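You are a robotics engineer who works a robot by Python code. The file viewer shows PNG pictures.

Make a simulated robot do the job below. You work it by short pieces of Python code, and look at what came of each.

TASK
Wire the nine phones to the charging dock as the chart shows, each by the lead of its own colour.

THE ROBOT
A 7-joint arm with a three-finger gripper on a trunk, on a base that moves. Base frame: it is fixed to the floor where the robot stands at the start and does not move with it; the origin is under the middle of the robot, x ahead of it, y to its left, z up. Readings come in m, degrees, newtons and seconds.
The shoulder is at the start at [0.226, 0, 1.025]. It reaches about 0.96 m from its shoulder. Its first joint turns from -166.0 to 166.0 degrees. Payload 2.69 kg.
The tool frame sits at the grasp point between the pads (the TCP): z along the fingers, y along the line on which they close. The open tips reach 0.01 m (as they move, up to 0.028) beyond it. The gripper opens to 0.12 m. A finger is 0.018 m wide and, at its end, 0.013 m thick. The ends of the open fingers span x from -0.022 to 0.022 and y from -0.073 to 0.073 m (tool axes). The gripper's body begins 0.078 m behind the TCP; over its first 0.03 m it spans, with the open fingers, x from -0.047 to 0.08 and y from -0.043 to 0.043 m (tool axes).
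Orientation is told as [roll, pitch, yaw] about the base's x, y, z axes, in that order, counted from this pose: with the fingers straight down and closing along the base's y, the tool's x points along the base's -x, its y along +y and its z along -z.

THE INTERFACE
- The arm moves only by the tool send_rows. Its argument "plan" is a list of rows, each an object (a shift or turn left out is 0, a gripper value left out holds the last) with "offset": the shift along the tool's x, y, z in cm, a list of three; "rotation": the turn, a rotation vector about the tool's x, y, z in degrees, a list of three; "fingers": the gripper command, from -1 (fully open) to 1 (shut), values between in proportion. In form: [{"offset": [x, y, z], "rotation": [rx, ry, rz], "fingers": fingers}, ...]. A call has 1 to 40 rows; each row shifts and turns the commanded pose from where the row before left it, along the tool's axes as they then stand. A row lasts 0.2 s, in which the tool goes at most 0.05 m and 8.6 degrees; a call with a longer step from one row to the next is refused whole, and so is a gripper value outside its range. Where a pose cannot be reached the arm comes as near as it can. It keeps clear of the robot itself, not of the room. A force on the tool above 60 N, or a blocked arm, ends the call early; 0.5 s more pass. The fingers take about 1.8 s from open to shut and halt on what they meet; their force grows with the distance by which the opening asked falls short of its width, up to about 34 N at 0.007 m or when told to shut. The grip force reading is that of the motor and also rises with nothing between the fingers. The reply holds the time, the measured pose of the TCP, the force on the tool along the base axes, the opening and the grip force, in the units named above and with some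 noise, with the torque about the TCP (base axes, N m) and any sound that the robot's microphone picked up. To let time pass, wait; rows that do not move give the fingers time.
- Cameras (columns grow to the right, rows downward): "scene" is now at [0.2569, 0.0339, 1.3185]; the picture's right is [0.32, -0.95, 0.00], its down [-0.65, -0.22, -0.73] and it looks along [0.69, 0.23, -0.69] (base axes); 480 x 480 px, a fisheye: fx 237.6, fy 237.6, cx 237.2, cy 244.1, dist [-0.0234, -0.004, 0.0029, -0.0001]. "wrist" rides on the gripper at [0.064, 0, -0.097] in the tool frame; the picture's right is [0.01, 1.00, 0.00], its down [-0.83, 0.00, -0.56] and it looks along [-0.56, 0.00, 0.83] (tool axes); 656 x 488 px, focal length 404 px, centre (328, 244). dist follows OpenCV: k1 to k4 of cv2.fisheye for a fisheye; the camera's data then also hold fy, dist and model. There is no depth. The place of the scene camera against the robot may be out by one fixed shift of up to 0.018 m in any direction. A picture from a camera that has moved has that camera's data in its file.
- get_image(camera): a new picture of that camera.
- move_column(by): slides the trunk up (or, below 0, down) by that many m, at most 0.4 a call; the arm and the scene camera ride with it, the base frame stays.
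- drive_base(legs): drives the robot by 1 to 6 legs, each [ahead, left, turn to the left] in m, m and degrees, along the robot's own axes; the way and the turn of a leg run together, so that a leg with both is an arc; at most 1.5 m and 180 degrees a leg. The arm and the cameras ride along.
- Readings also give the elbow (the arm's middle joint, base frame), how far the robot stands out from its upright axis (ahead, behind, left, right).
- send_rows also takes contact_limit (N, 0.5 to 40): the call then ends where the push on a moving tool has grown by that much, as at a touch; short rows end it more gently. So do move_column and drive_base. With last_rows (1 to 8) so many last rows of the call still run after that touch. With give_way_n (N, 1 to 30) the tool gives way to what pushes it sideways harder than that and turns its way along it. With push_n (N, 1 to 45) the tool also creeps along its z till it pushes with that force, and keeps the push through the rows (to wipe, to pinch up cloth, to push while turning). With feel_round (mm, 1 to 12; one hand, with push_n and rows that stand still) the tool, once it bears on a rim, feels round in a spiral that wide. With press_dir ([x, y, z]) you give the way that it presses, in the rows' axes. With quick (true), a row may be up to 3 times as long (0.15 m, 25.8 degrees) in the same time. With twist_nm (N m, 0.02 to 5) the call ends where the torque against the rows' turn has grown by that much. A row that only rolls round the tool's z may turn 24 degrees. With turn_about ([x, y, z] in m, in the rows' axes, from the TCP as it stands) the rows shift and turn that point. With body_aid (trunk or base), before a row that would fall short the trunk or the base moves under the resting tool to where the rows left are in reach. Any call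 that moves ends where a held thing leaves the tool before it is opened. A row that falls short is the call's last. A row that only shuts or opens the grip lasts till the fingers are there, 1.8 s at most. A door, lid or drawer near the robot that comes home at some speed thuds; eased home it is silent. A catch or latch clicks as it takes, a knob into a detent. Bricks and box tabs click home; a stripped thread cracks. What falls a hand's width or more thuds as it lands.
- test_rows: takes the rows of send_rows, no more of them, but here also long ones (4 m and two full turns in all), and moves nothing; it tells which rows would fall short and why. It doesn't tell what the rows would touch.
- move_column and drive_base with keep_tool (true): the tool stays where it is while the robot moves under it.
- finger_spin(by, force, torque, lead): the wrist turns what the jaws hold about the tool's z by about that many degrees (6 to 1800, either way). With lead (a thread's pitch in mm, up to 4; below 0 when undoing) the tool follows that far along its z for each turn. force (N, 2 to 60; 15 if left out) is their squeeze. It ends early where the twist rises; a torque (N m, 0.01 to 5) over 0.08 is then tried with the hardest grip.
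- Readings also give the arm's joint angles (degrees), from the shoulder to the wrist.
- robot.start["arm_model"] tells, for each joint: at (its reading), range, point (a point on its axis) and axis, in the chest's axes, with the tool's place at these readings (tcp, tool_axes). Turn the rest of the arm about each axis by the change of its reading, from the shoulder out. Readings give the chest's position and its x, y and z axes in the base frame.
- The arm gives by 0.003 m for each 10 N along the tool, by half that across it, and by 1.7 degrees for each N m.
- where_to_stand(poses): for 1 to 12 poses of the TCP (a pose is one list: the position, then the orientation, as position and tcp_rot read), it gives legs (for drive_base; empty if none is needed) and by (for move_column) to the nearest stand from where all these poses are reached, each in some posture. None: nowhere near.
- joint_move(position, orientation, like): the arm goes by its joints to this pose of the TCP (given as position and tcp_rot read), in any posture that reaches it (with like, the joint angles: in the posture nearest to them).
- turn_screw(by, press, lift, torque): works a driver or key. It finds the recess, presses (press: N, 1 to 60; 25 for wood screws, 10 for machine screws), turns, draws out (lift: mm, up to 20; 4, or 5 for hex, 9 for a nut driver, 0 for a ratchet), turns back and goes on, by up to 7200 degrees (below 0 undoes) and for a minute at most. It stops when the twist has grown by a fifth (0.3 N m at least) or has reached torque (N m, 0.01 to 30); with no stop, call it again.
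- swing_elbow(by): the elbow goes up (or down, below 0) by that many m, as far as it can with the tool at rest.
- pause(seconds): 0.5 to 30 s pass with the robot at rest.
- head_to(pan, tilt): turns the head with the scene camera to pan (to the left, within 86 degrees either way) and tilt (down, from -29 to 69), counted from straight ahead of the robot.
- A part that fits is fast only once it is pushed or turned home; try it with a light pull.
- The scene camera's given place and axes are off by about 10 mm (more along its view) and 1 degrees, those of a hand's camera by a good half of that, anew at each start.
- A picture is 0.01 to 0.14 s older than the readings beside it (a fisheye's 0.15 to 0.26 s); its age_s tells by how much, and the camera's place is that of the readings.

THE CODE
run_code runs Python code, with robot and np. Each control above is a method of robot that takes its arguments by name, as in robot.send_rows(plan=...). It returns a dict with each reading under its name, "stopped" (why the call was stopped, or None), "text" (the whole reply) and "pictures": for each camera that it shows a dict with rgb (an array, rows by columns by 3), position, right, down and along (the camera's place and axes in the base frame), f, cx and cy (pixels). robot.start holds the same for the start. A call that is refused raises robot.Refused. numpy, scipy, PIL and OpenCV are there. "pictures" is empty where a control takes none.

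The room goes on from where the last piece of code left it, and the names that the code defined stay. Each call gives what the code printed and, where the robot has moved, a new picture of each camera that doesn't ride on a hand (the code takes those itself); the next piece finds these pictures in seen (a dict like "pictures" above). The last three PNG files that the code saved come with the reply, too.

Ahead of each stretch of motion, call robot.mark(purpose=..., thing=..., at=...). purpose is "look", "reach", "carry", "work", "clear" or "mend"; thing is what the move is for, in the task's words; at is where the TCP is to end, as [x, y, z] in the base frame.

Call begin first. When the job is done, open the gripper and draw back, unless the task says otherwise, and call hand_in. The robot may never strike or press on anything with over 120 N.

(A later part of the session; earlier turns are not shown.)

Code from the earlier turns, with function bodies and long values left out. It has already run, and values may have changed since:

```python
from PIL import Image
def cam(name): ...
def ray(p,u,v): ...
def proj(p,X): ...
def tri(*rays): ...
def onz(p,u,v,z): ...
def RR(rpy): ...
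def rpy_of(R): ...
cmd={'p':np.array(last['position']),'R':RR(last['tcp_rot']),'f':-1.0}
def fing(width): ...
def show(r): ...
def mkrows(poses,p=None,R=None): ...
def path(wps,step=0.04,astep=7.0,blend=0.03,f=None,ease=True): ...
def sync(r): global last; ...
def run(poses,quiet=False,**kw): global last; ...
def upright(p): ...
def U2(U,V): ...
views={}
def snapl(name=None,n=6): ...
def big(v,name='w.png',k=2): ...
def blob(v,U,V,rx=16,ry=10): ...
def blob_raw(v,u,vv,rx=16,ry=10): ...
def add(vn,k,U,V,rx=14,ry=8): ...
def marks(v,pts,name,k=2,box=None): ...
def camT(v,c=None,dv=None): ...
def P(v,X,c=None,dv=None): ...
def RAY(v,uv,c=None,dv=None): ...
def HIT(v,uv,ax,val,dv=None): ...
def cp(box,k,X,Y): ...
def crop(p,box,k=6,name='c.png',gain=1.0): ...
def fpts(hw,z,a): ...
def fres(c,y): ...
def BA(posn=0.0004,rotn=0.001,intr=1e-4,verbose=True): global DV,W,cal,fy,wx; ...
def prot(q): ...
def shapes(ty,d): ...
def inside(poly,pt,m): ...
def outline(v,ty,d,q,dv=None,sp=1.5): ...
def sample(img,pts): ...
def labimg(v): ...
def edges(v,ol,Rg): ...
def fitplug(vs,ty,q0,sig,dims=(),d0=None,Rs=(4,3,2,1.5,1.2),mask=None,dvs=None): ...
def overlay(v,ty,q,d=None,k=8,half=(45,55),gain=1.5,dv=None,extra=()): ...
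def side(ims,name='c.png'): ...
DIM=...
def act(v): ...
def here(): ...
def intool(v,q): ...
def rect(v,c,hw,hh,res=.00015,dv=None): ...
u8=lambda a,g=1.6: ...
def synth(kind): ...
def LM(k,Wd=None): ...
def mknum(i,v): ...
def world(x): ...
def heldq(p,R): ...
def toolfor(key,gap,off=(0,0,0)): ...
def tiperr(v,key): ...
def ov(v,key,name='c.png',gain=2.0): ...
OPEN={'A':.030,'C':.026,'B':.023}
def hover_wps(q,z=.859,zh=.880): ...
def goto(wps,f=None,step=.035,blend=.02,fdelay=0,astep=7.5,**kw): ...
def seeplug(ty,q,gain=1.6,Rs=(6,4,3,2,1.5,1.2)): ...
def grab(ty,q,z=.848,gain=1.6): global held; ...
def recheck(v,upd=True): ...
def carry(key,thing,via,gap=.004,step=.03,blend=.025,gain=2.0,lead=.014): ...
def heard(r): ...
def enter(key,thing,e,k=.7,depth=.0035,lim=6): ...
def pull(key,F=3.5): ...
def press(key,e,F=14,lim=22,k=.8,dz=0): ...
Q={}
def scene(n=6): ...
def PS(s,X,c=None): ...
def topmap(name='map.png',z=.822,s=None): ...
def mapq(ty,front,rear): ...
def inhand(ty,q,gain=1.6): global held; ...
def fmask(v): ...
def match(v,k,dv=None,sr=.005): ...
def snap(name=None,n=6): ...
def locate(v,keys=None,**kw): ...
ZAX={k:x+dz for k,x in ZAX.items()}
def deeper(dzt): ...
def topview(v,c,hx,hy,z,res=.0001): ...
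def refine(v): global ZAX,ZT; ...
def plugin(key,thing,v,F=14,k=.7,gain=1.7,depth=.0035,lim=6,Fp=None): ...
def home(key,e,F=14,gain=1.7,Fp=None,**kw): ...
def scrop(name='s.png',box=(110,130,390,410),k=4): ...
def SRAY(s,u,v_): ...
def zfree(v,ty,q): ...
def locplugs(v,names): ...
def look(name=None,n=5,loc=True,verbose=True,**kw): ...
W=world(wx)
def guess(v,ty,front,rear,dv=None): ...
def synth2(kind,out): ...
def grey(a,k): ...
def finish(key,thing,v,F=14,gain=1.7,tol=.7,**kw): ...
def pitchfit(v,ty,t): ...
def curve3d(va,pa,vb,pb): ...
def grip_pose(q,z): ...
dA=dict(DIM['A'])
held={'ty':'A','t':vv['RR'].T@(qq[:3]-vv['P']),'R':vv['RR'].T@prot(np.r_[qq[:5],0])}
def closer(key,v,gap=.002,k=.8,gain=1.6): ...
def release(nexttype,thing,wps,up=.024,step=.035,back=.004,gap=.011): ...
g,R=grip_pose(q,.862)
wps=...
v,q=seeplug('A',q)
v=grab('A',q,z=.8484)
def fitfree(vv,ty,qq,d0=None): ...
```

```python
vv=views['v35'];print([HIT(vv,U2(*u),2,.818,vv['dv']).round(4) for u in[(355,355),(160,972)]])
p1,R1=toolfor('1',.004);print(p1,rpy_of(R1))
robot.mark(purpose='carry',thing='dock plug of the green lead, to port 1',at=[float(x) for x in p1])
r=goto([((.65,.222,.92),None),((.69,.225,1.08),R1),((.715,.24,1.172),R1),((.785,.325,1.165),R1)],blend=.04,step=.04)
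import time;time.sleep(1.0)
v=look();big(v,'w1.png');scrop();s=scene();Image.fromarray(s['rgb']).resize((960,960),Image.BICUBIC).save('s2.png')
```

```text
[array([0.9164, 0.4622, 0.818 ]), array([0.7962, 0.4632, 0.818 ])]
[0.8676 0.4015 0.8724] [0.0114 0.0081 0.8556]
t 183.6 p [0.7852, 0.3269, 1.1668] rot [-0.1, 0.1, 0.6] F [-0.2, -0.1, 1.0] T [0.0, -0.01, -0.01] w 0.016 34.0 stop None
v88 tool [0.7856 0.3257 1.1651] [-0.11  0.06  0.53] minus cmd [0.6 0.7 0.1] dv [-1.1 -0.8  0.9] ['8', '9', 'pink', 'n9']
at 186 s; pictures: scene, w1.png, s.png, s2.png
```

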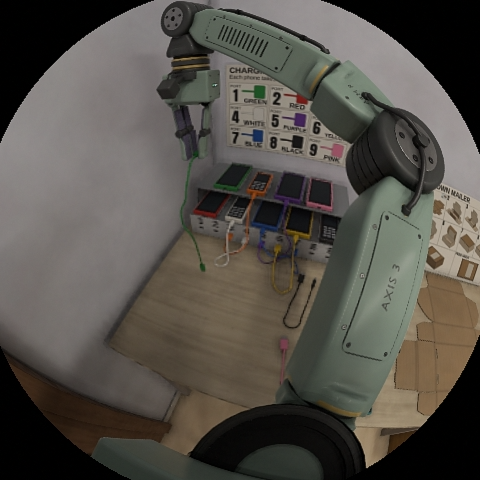

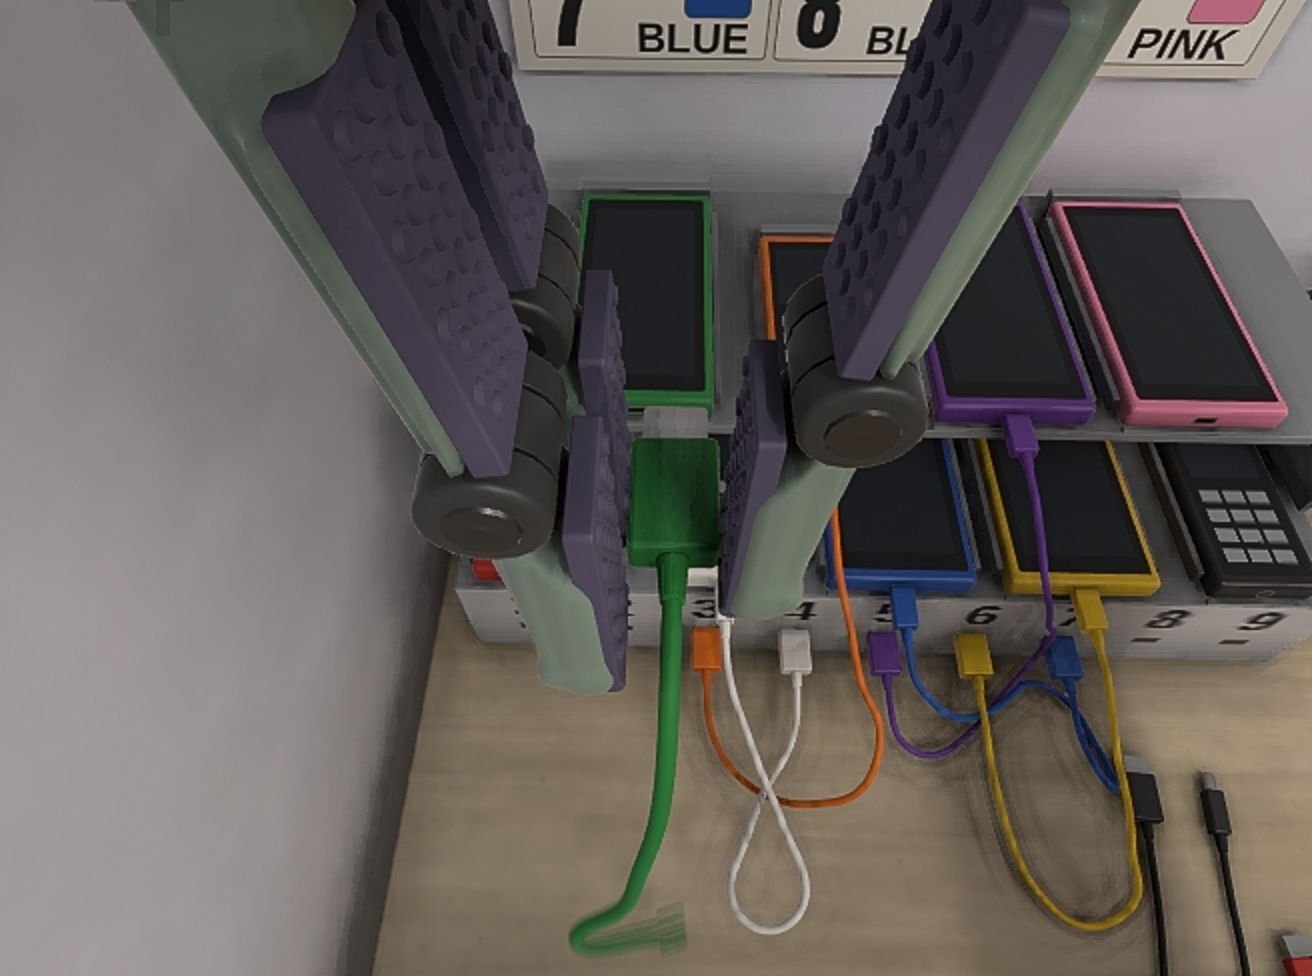

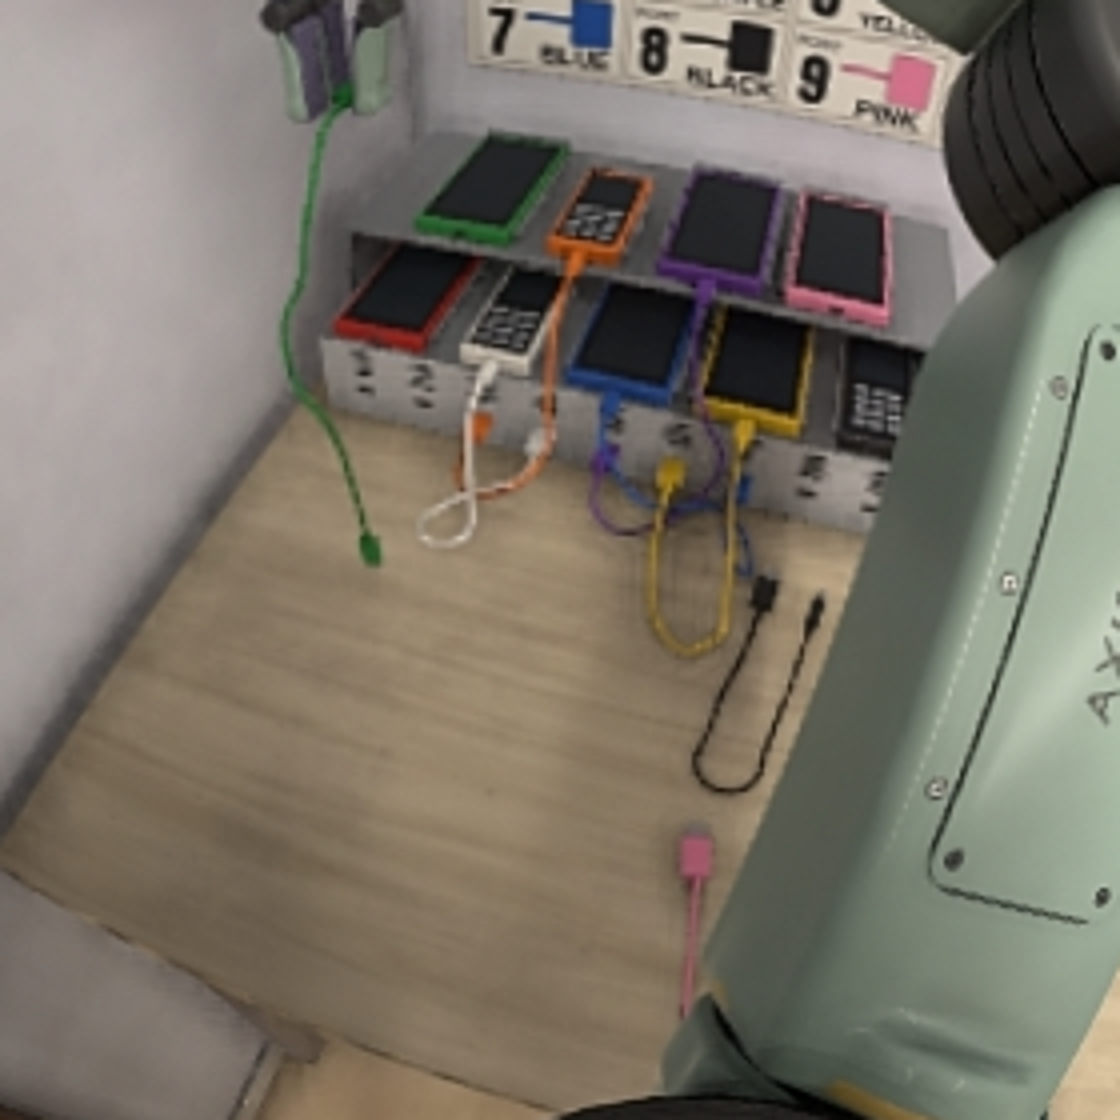

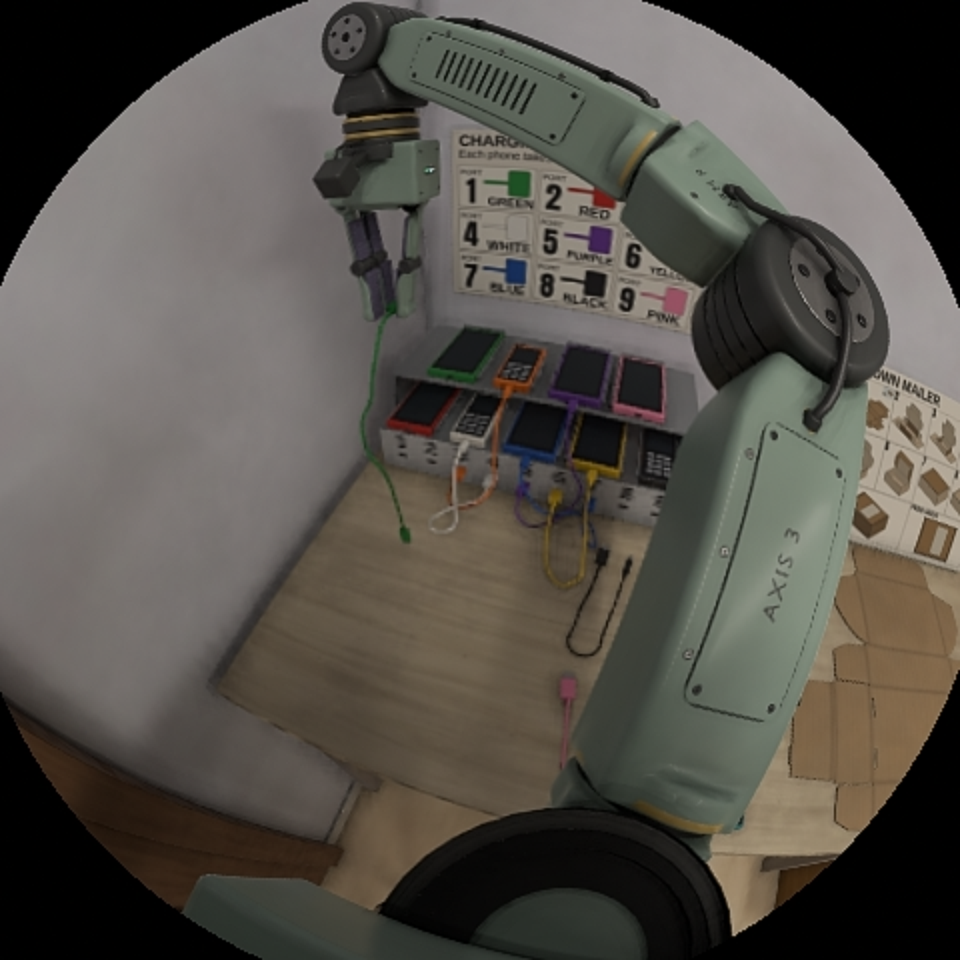

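```python
v=look(loc=True);big(v,'w1.png');s=scrop()
```

```text
v89 tool [0.7856 0.3257 1.1651] [-0.12  0.06  0.53] minus cmd [ 0.  0. -0.] dv [-1.1 -0.8  0.9] ['8', '9', 'pink', 'n9']
at 186 s; pictures: w1.png, s.png
```

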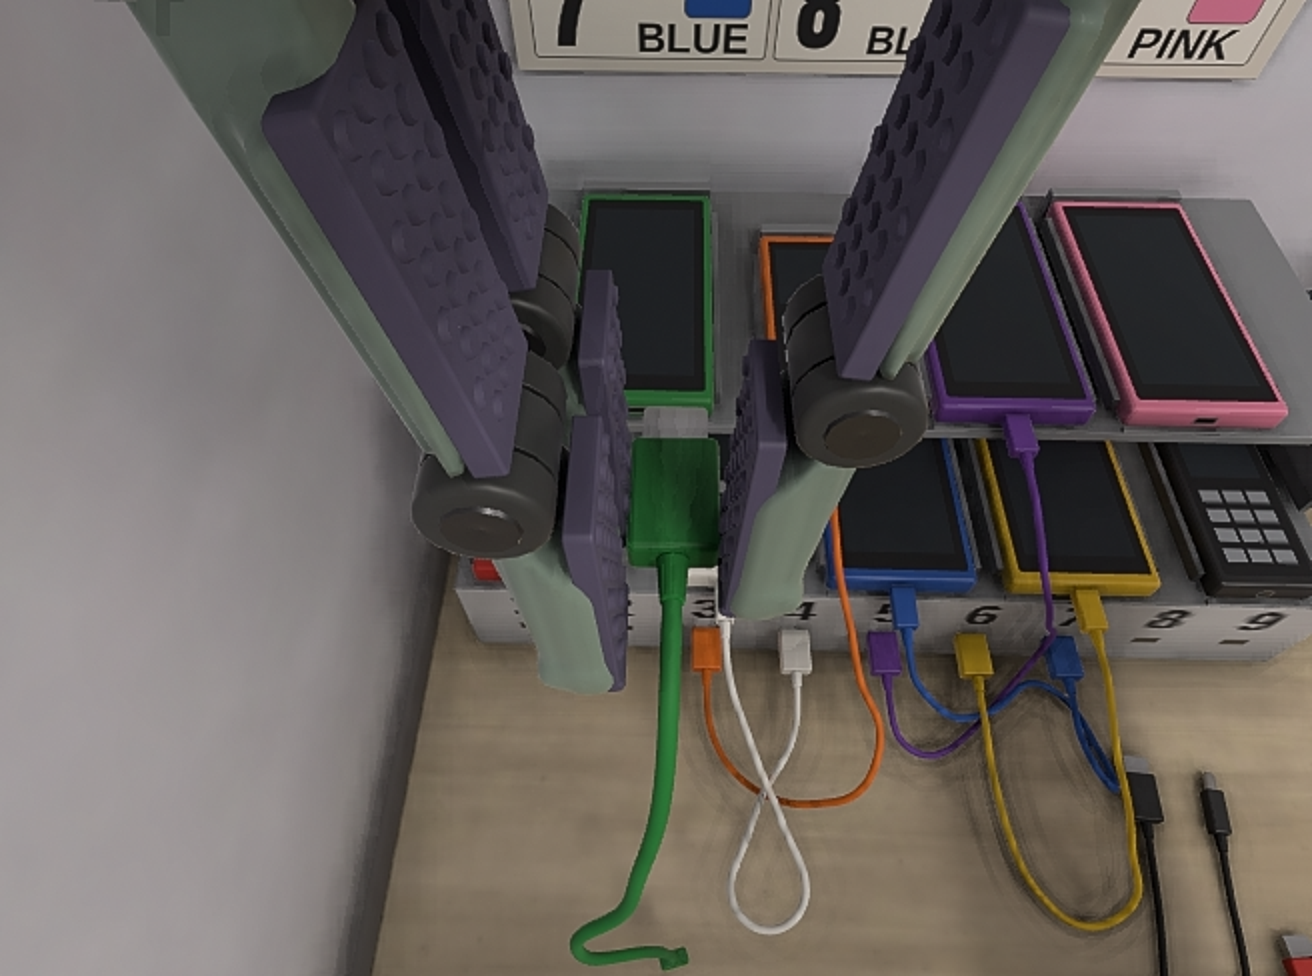

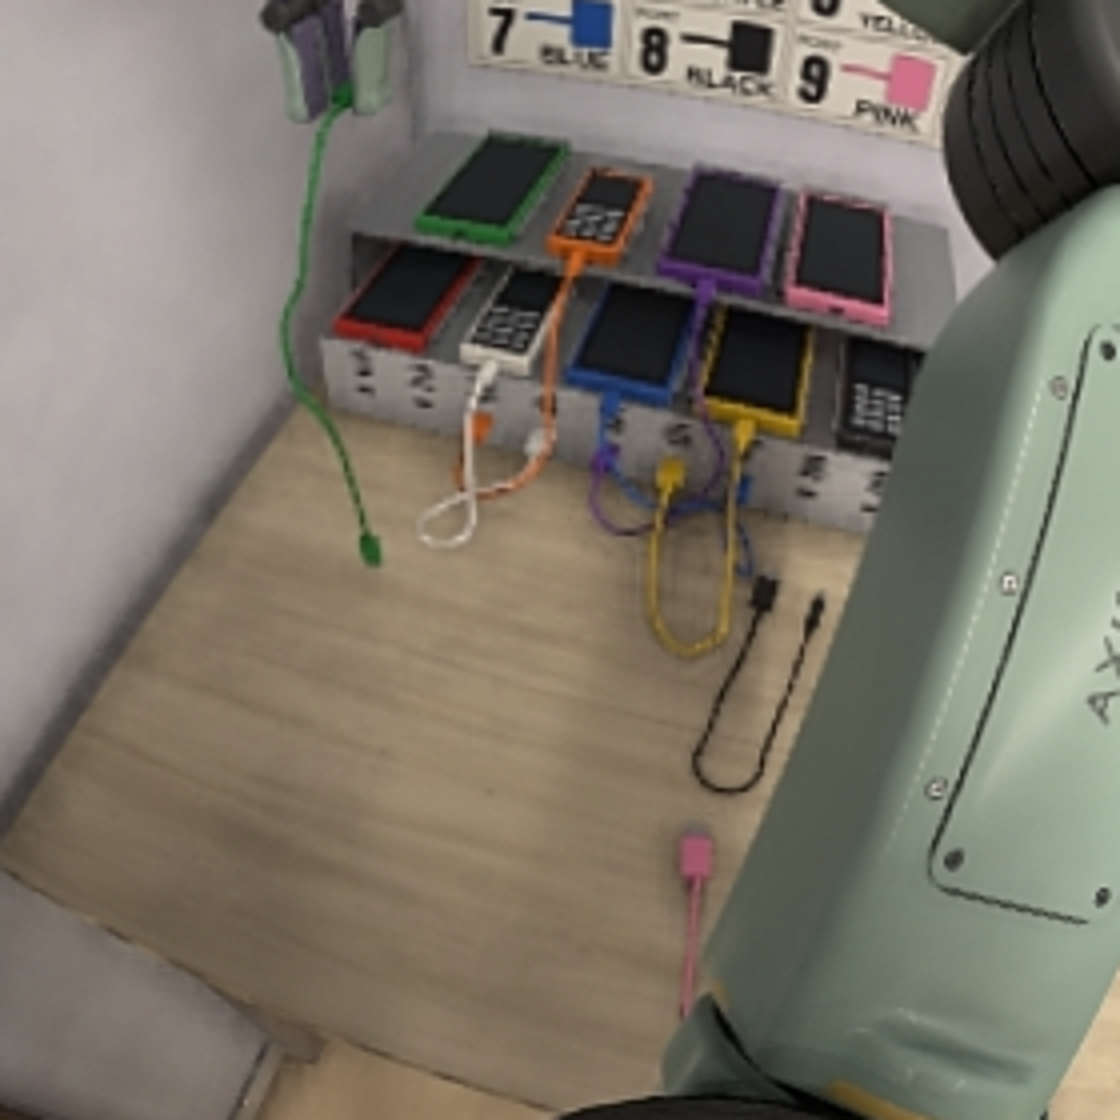

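```python
def T2(v,s,w,c): return tri(RAY(v,U2(*w),dv=v['dv']),SRAY(s,110+c[0]/4,130+c[1]/4))
print('plug',T2(v,s,(678,958),(371,550)),'bend',T2(v,s,(577,942),(286,345)),'white end',T2(v,s,(770,930),(432,543)),'yellow end',T2(v,s,(1090,925),(688,655)))
```

```text
plug (array([0.7453, 0.3196, 0.8666]), [1.2, 1.2]) bend (array([0.7376, 0.3486, 1.0222]), [0.9, 0.9]) white end (array([0.7554, 0.2819, 0.8772]), [1.7, 1.7]) yellow end (array([0.7684, 0.1184, 0.8159]), [0.8, 0.8])
at 186 s; pictures: none, as the robot has not moved
```

```python
v=carry('1','dock plug of the green lead, to port 1',[((.798,.331,1.130),R1),((.745,.342,1.055),R1),((.745,.372,.965),R1),((.815,.396,.893),R1)],gap=.004,step=.03,blend=.035)
topmap()
```

```text
t 189.9 p [0.8681, 0.4029, 0.8727] rot [0.2, 0.1, 1.2] F [0.8, 0.1, -0.4] T [0.01, -0.03, -0.01] w 0.016 33.9 stop None
v90 tool [0.8673 0.4029 0.8719] [0.24 0.05 1.23] minus cmd [-0.2  1.4 -0.4] dv [ 0.1 -1.4 -0.8] ['2', 'red', 'n2', 'n3']
tip - socket mm [-4.26  1.74 -0.46] plug ypr [0.52 0.04 0.23]
in-hand shift mm [ 0.18  0.14 -0.02] yaw 0.32 res 0.21
at 190 s; pictures: scene, w1.png, c.png, map.png
```

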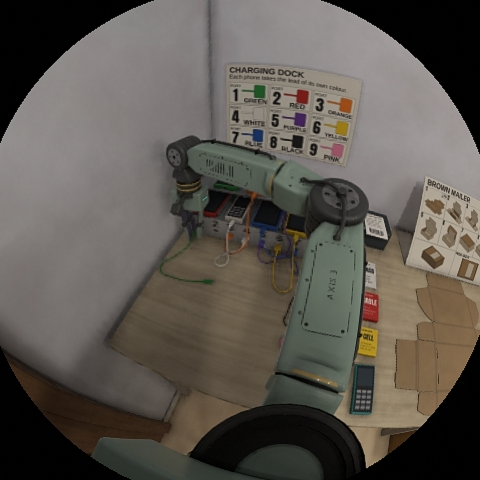

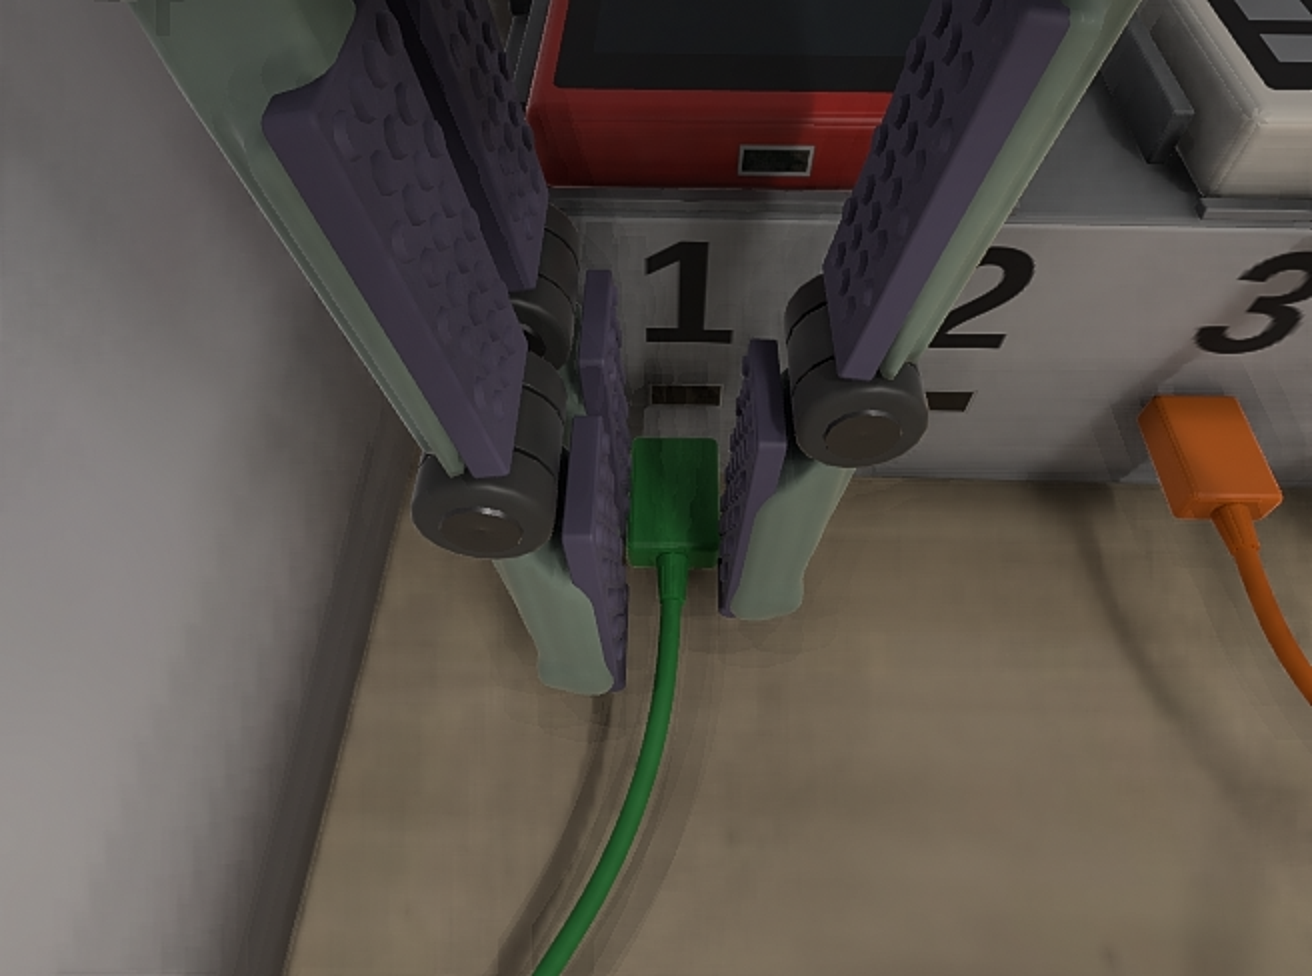

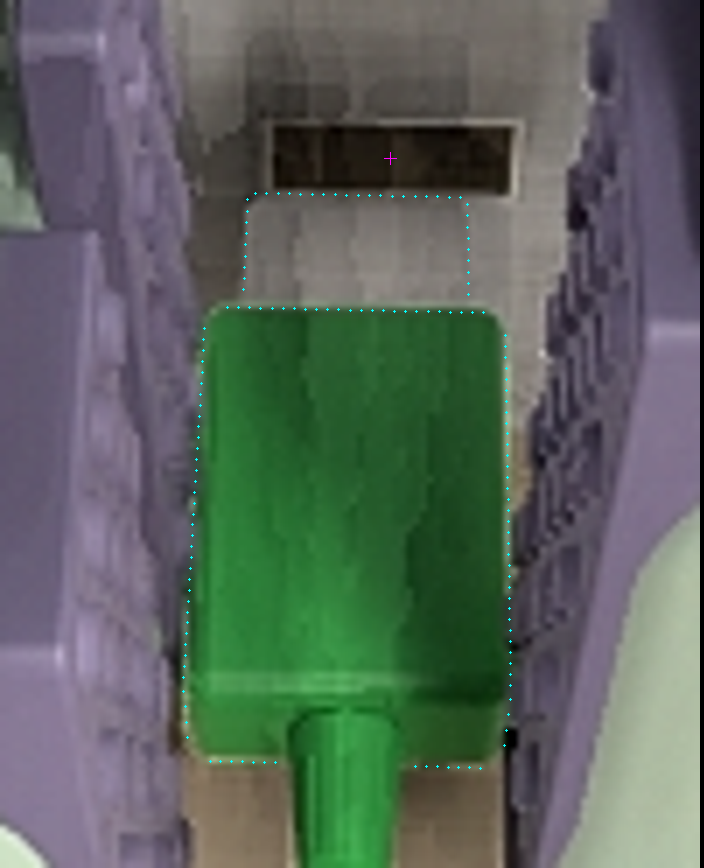

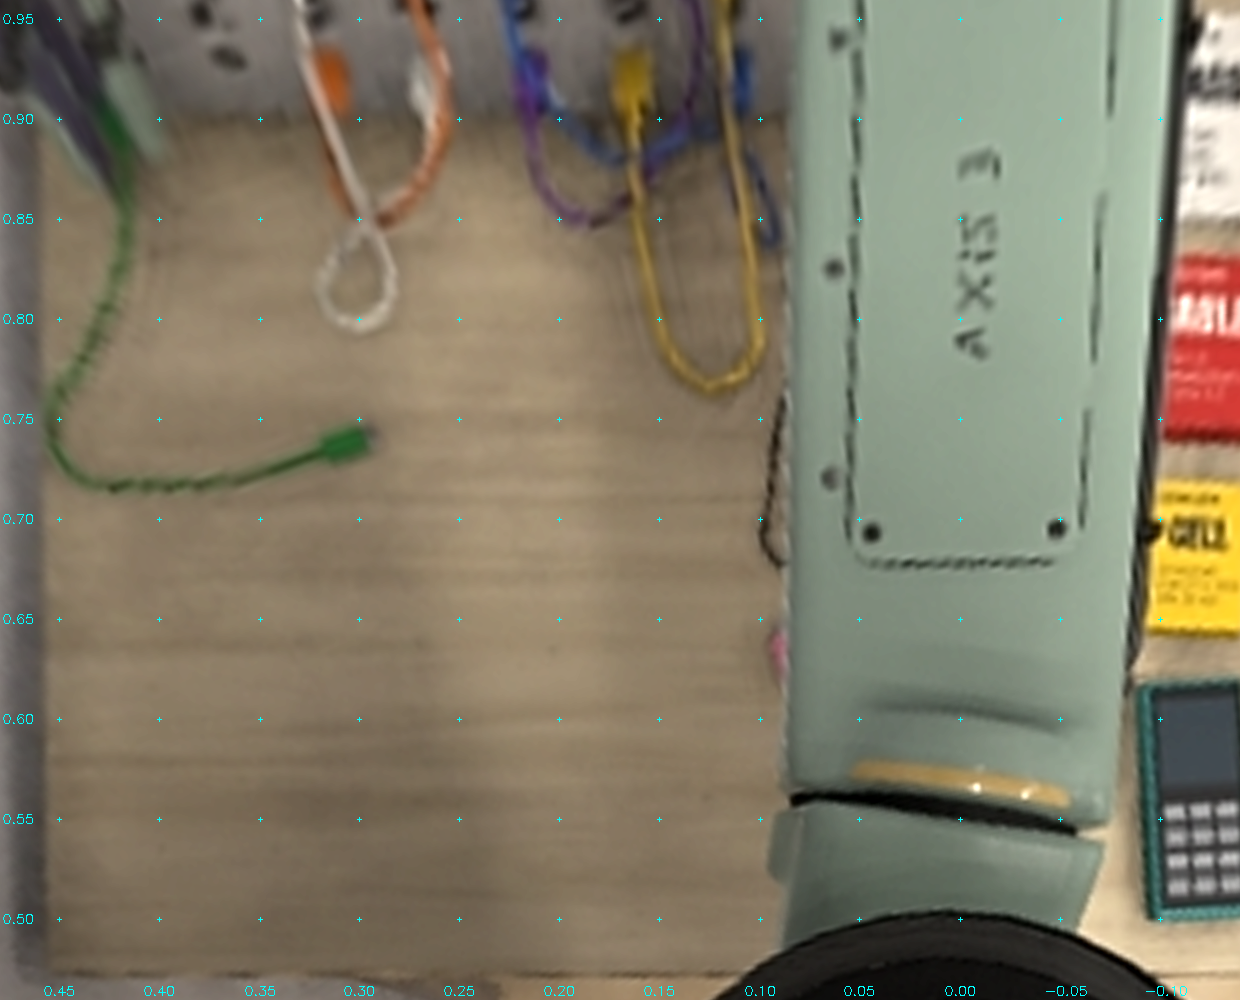

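```python
held['t'][1]+=.0001
v,e=finish('1','dock plug of the green lead, into port 1',v,F=14)
topmap()
```

```text
tip - socket mm [-4.26  1.84 -0.46] plug ypr [0.52 0.04 0.23]
tip - socket mm [-4.26  1.84 -0.46] plug ypr [0.52 0.04 0.23]
t 190.5 p [0.8698, 0.402, 0.8727] rot [0.2, 0.1, 1.2] F [-0.4, 0.8, -0.4] T [-0.06, 0.0, 0.0] w 0.016 34.1 stop None
v91 tool [0.8689 0.4024 0.8727] [0.24 0.03 1.08] minus cmd [-0.7  0.8  0.4] dv [ 0.   0.4 -0. ] ['2', 'red', 'n2', 'n3']
tip - socket mm [-2.64  1.26  0.27] plug ypr [0.36 0.02 0.23]
tip - socket mm [-2.64  1.26  0.27] plug ypr [0.36 0.02 0.23]
at 191 s; pictures: scene, c.png, map.png
```

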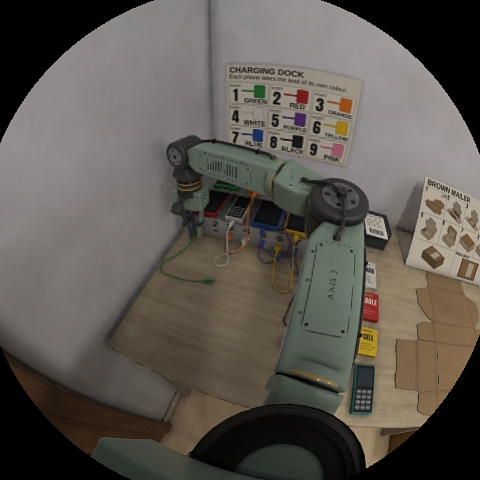

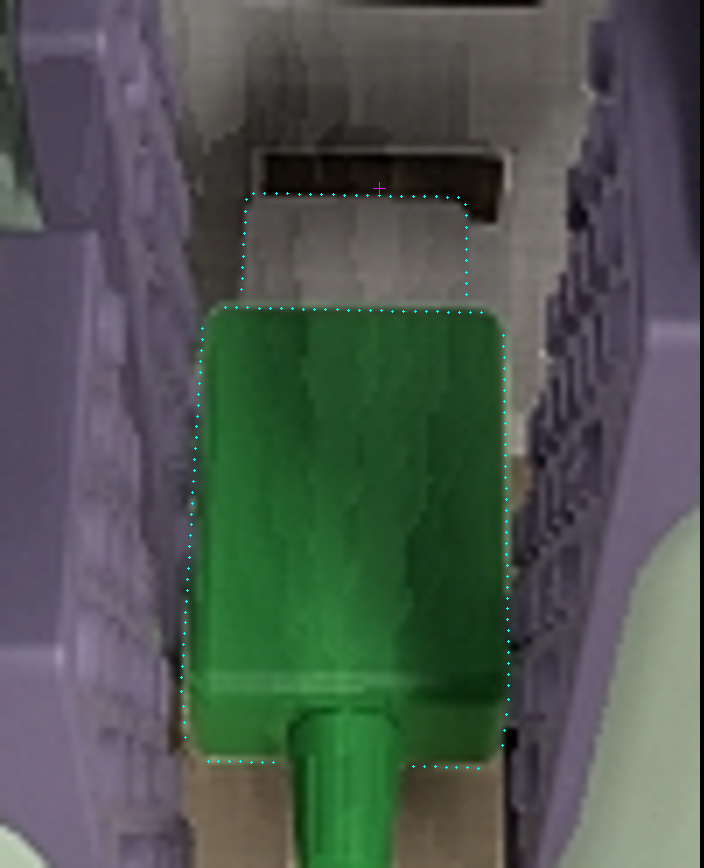

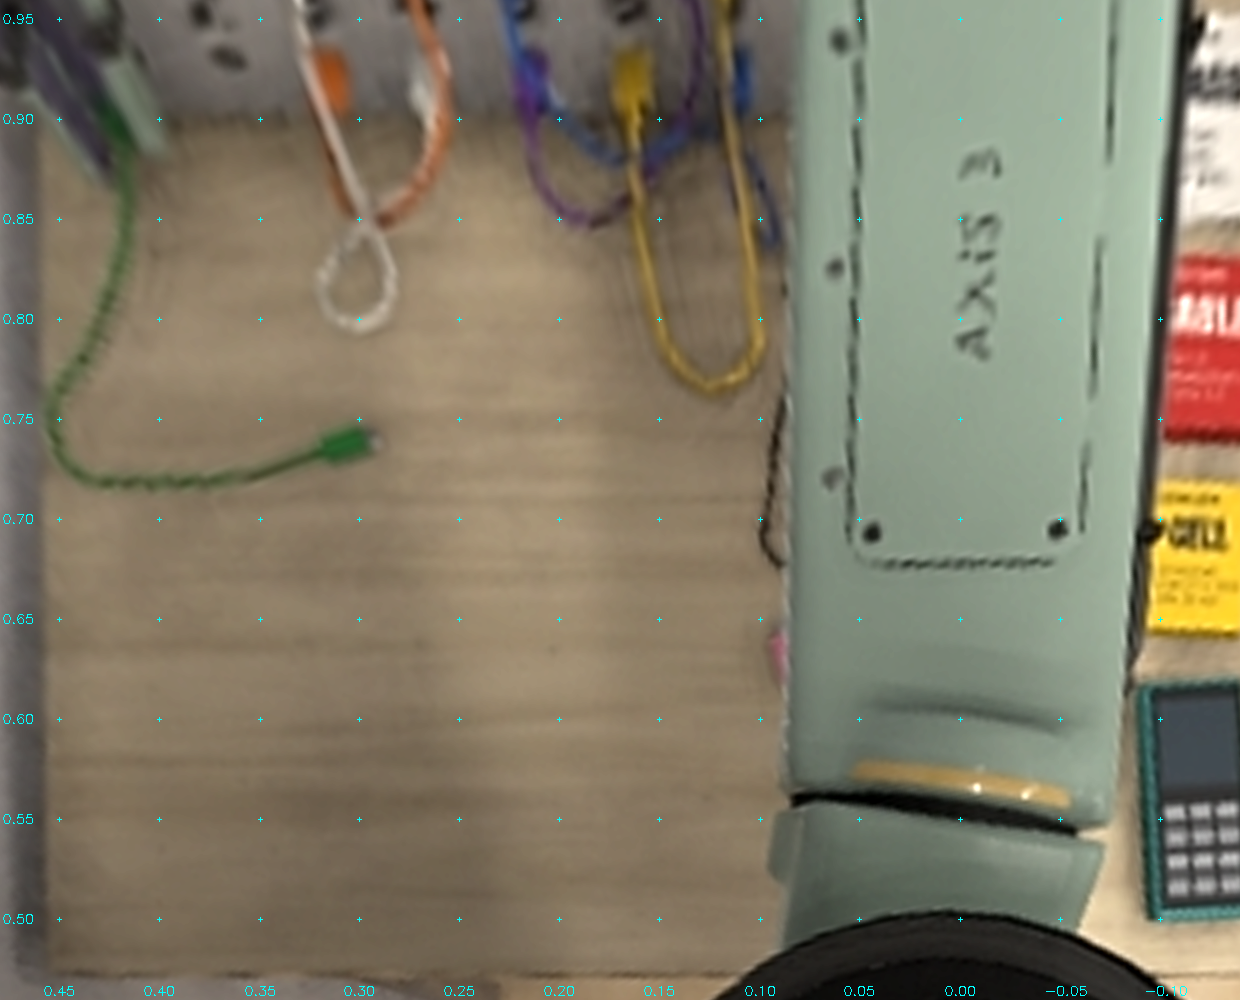

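```python
W['1'][1]-=.00012
v=closer('1',v,gap=.0018,k=.9);e=tiperr(v,'1')
if max(abs(e[1]),abs(e[2]))<.9: v,e=plugin('1','dock plug of the green lead, into port 1',v,F=14,k=.55,depth=.004)
```

```text
tip - socket mm [-2.64  1.38  0.27] plug ypr [0.36 0.02 0.23]
t 191.1 p [0.8696, 0.4006, 0.8724] rot [0.2, 0.1, 1.1] F [0.5, -0.1, 0.0] T [0.01, -0.01, 0.0] w 0.016 33.9 stop None
v92 tool [0.8702 0.4011 0.8724] [0.24 0.13 1.15] minus cmd [ 0.5 -0.1 -0.1] dv [-0.9  0.7 -0.8] ['2', 'red', 'n2', 'n3']
tip - socket mm [-1.37  0.11 -0.09] plug ypr [0.44 0.13 0.23]
tip - socket mm [-1.37  0.11 -0.09] plug ypr [0.44 0.13 0.23]
tip - socket mm [-1.37  0.11 -0.09] plug ypr [0.44 0.13 0.23]
t 192.1 p [0.8737, 0.4001, 0.8726] rot [0.2, 0.4, 1.2] F [-3.8, 0.3, 0.6] T [-0.01, 0.13, 0.02] w 0.016 34.0 stop None
[]
v93 tool [0.8732 0.4006 0.8724] [0.22 0.37 1.11] minus cmd [-2.4 -0.4 -0.1] dv [-0.4  0.9 -0.1] ['2', 'red', 'n2', 'n3']
tip - socket mm [ 1.52 -0.4  -0.23] plug ypr [0.4  0.36 0.2 ]
t 193.5 p [0.8809, 0.4016, 0.873] rot [0.0, 1.1, 1.3] F [-17.4, -2.0, 0.5] T [-0.05, 0.39, -0.07] w 0.016 33.7 stop None
['heard: snap'] None
v94 tool [0.8807 0.4015 0.8727] [0.07 1.   1.3 ] minus cmd [-3.8  0.6  0.4] dv [-0.6  1.2  0.4] ['2', 'red', 'n2', 'n3']
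tip - socket mm [ 8.68  0.56 -0.24] plug ypr [0.59 0.99 0.04]
t 194.4 p [0.8811, 0.4019, 0.8724] rot [0.4, -0.2, 1.2] F [3.6, 2.3, -1.0] T [0.06, -0.08, 0.07] w 0.016 34.0 stop None
[] [2.93, 2.35, -0.92]
v95 tool [0.8803 0.4014 0.872 ] [ 0.39 -0.23  1.21] minus cmd [ 7.9 -0.2 -0.7] dv [ 0.2  1.1 -0.2] ['2', 'red', 'n2', 'n3']
tip - socket mm [ 8.82  0.47 -0.24] plug ypr [ 0.49 -0.23  0.38]
HOME
at 194 s; pictures: scene, c.png
```

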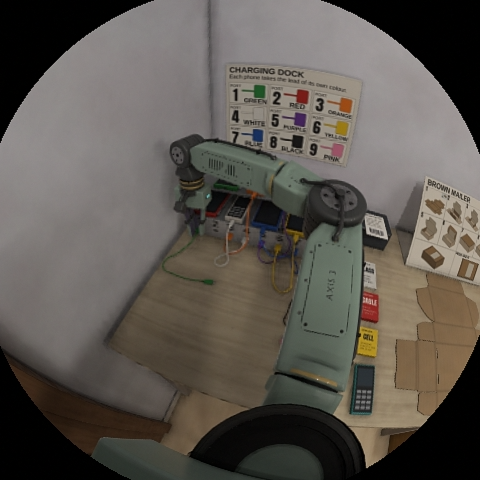

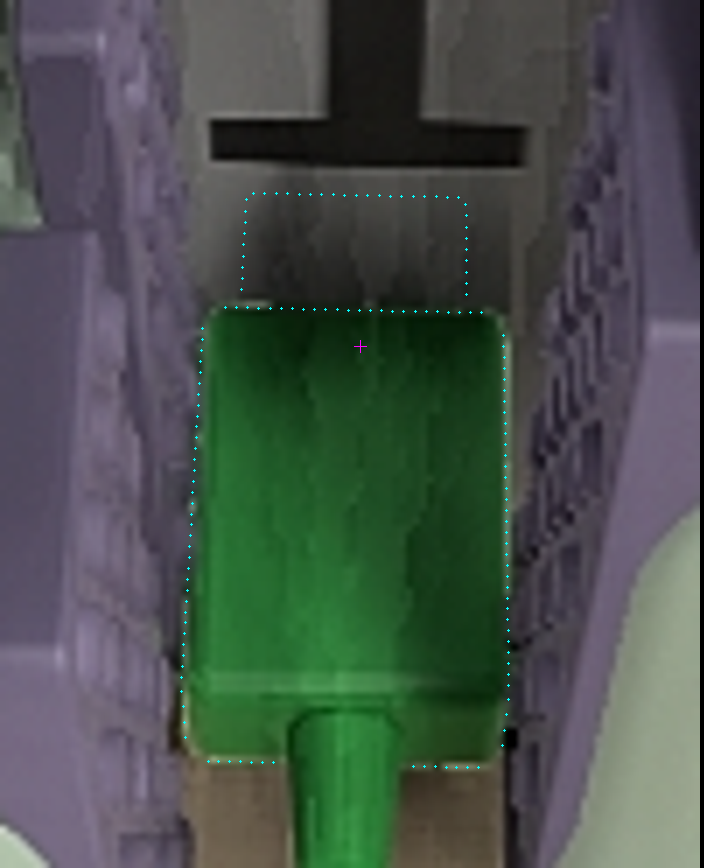

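```python
topmap()
q=mapq('C',(367,440),(323,450));print(q,np.degrees(q[3]))
for yaw in(-72,-76,-80):
    q[3]=np.radians(yaw);g,R=grip_pose(q,.848)
    ps=path([(cmd['p']+[-.004,0,.024],None),((.80,.36,.925),[0,0,-30]),(g+[0,0,.04],R),(g,R)])
    print(yaw,robot.test_rows(plan=mkrows(ps))['text'][:160])
```

```text
[ 0.74    0.2965  0.8216 -1.3473  0.      0.    ] -77.19573393471325
-72 every row is in reach
-76 every row is in reach
-80 every row is in reach
at 194 s; pictures: scene, map.png
```

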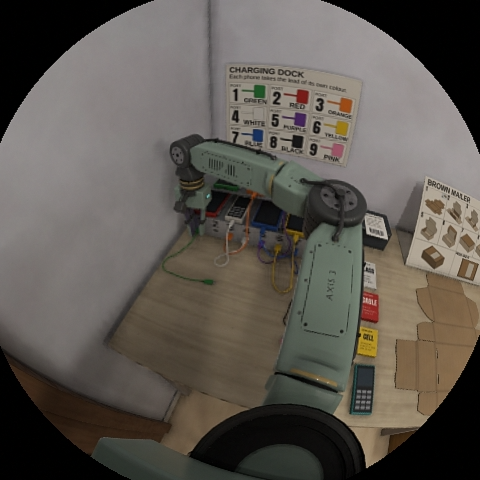

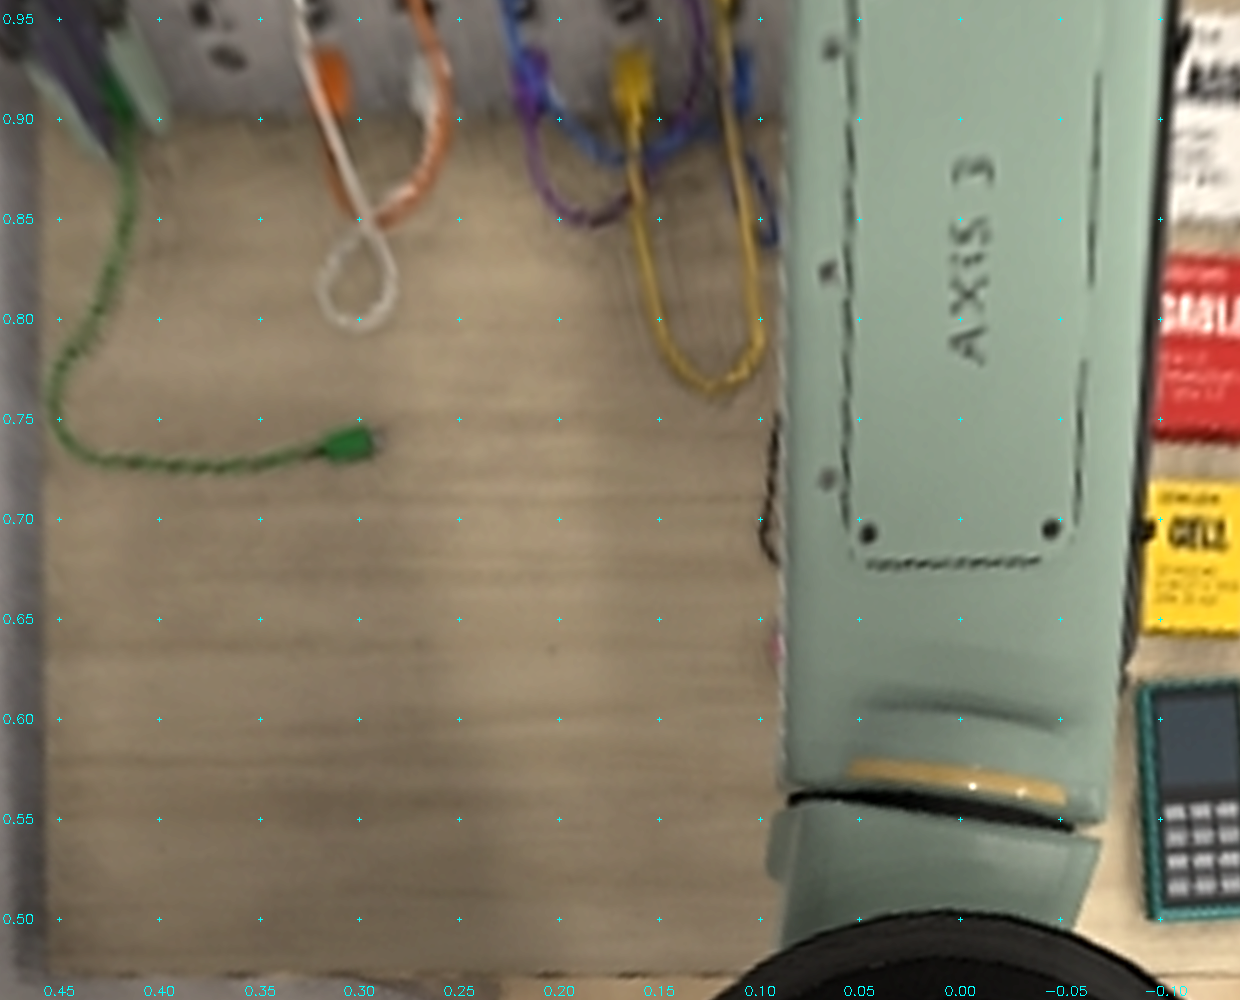

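```python
q=mapq('C',(372,441),(325,448));q[3]=np.radians(-80);g,R=grip_pose(q,.862)
wps=release('C','green lead',[((.82,.372,.905),[0,0,-20]),((.752,.350,.89),[0,0,-65]),(g+[-.003,.017,.009],R),(g,R)])
robot.mark(purpose='reach',thing='small plug of the green lead',at=[float(x) for x in grip_pose(q,.8481)[0]])
r=goto(wps,f=fing(OPEN['C']),fdelay=3,blend=.03,step=.04)
v,q=seeplug('C',q,Rs=(10,6,4,3,2,1.5,1.2));fitfree(v,'C',q)
```

```text
t 198.8 p [0.7338, 0.316, 0.8639] rot [-0.3, -0.1, -80.2] F [0.0, 0.5, 1.0] T [-0.04, -0.03, -0.01] w 0.0261 0.0 stop None
no landmarks
v96 tool [0.7338 0.3161 0.8623] [ -0.17  -0.14 -80.31] minus cmd [-1.6 -1.4  0.3] dv [ 0.   0.  -0.4] []
plug [ 0.7405  0.2952  0.8217 -1.3891  0.0003 -0.    ] yaw -79.6 res 0.17 moved [1.  1.2 0.1]
free: dz 0.67 pitch 1.7 0.16
at 199 s; pictures: scene, w1.png, c.png
```

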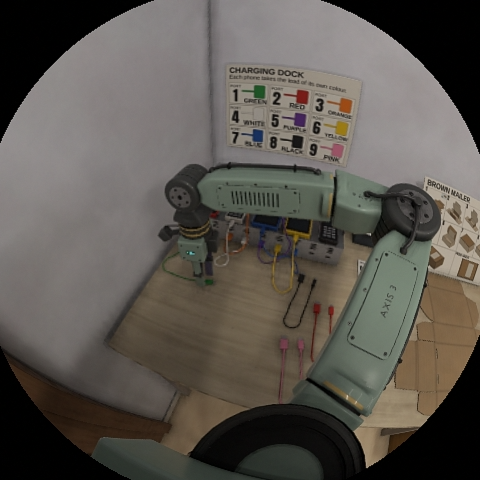

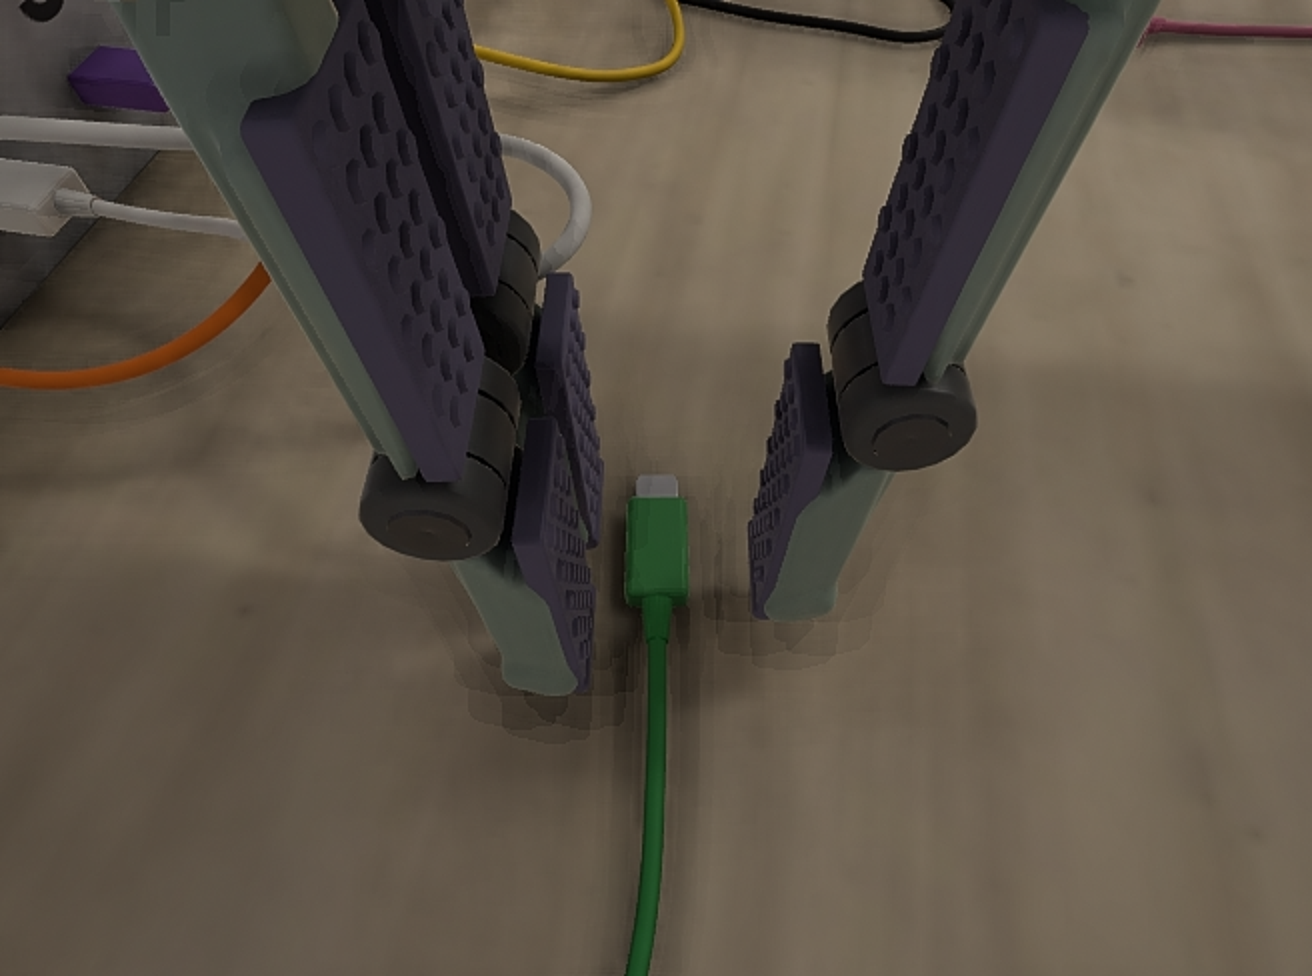

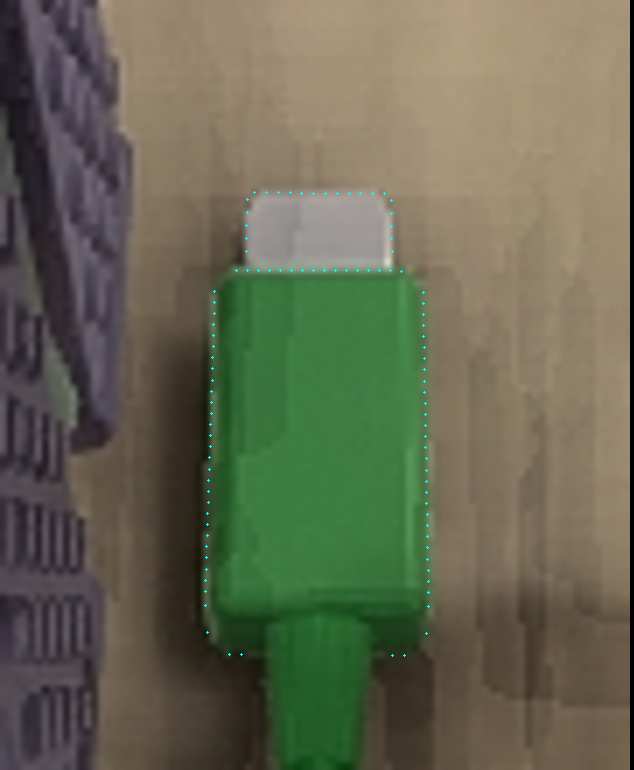

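```python
v=grab('C',q,z=.8481)
fitfree(v,'C',heldq(v['P'],v['RR']))
for k in ['v47','v54','v70']:
    vv=views[k];yw=np.radians(rpy_of(vv['RR'])[2]);q0=np.r_[vv['P'][:2]+.023*np.array([np.cos(yw),np.sin(yw)]),ZAX['C'],yw,0,0]
    qq,d,e=fitplug([vv],'C',q0,[.003,.003,.0002,.05,.002,.002],dvs=[vv['dv']],Rs=(6,4,3,2,1.5,1.2));print(k,end=' ');fitfree(vv,'C',qq)
```

```text
t 200.2 p [0.7374, 0.3193, 0.8506] rot [-0.4, 0.0, -79.1] F [-0.7, -0.2, -0.1] T [0.01, 0.03, 0.01] w 0.0261 0.0 stop None
t 201.2 p [0.7374, 0.3194, 0.8504] rot [-0.3, -0.2, -79.1] F [0.3, 0.6, -0.3] T [-0.04, -0.02, -0.03] w 0.0122 33.1 stop None
no landmarks
v97 tool [0.7343 0.3187 0.8488] [ -0.27  -0.16 -79.16] minus cmd [-1.9  0.1  0.7] dv [ 0.   0.  -1.1] []
gripped [ 0.7386  0.295   0.8215 -1.377   0.0003  0.0002] shift mm [-1.93 -0.2  -0.16] in tool [-0.024  -0.0001  0.0274] yaw 0.27 res 0.17 w 0.0122
free: dz -1.16 pitch -0.9 0.15
v47 free: dz -0.7 pitch -1.1 0.12
v54 free: dz 1.56 pitch -3.4 0.11
v70 free: dz 2.03 pitch 1.4 0.12
at 201 s; pictures: scene, w1.png, c.png
```

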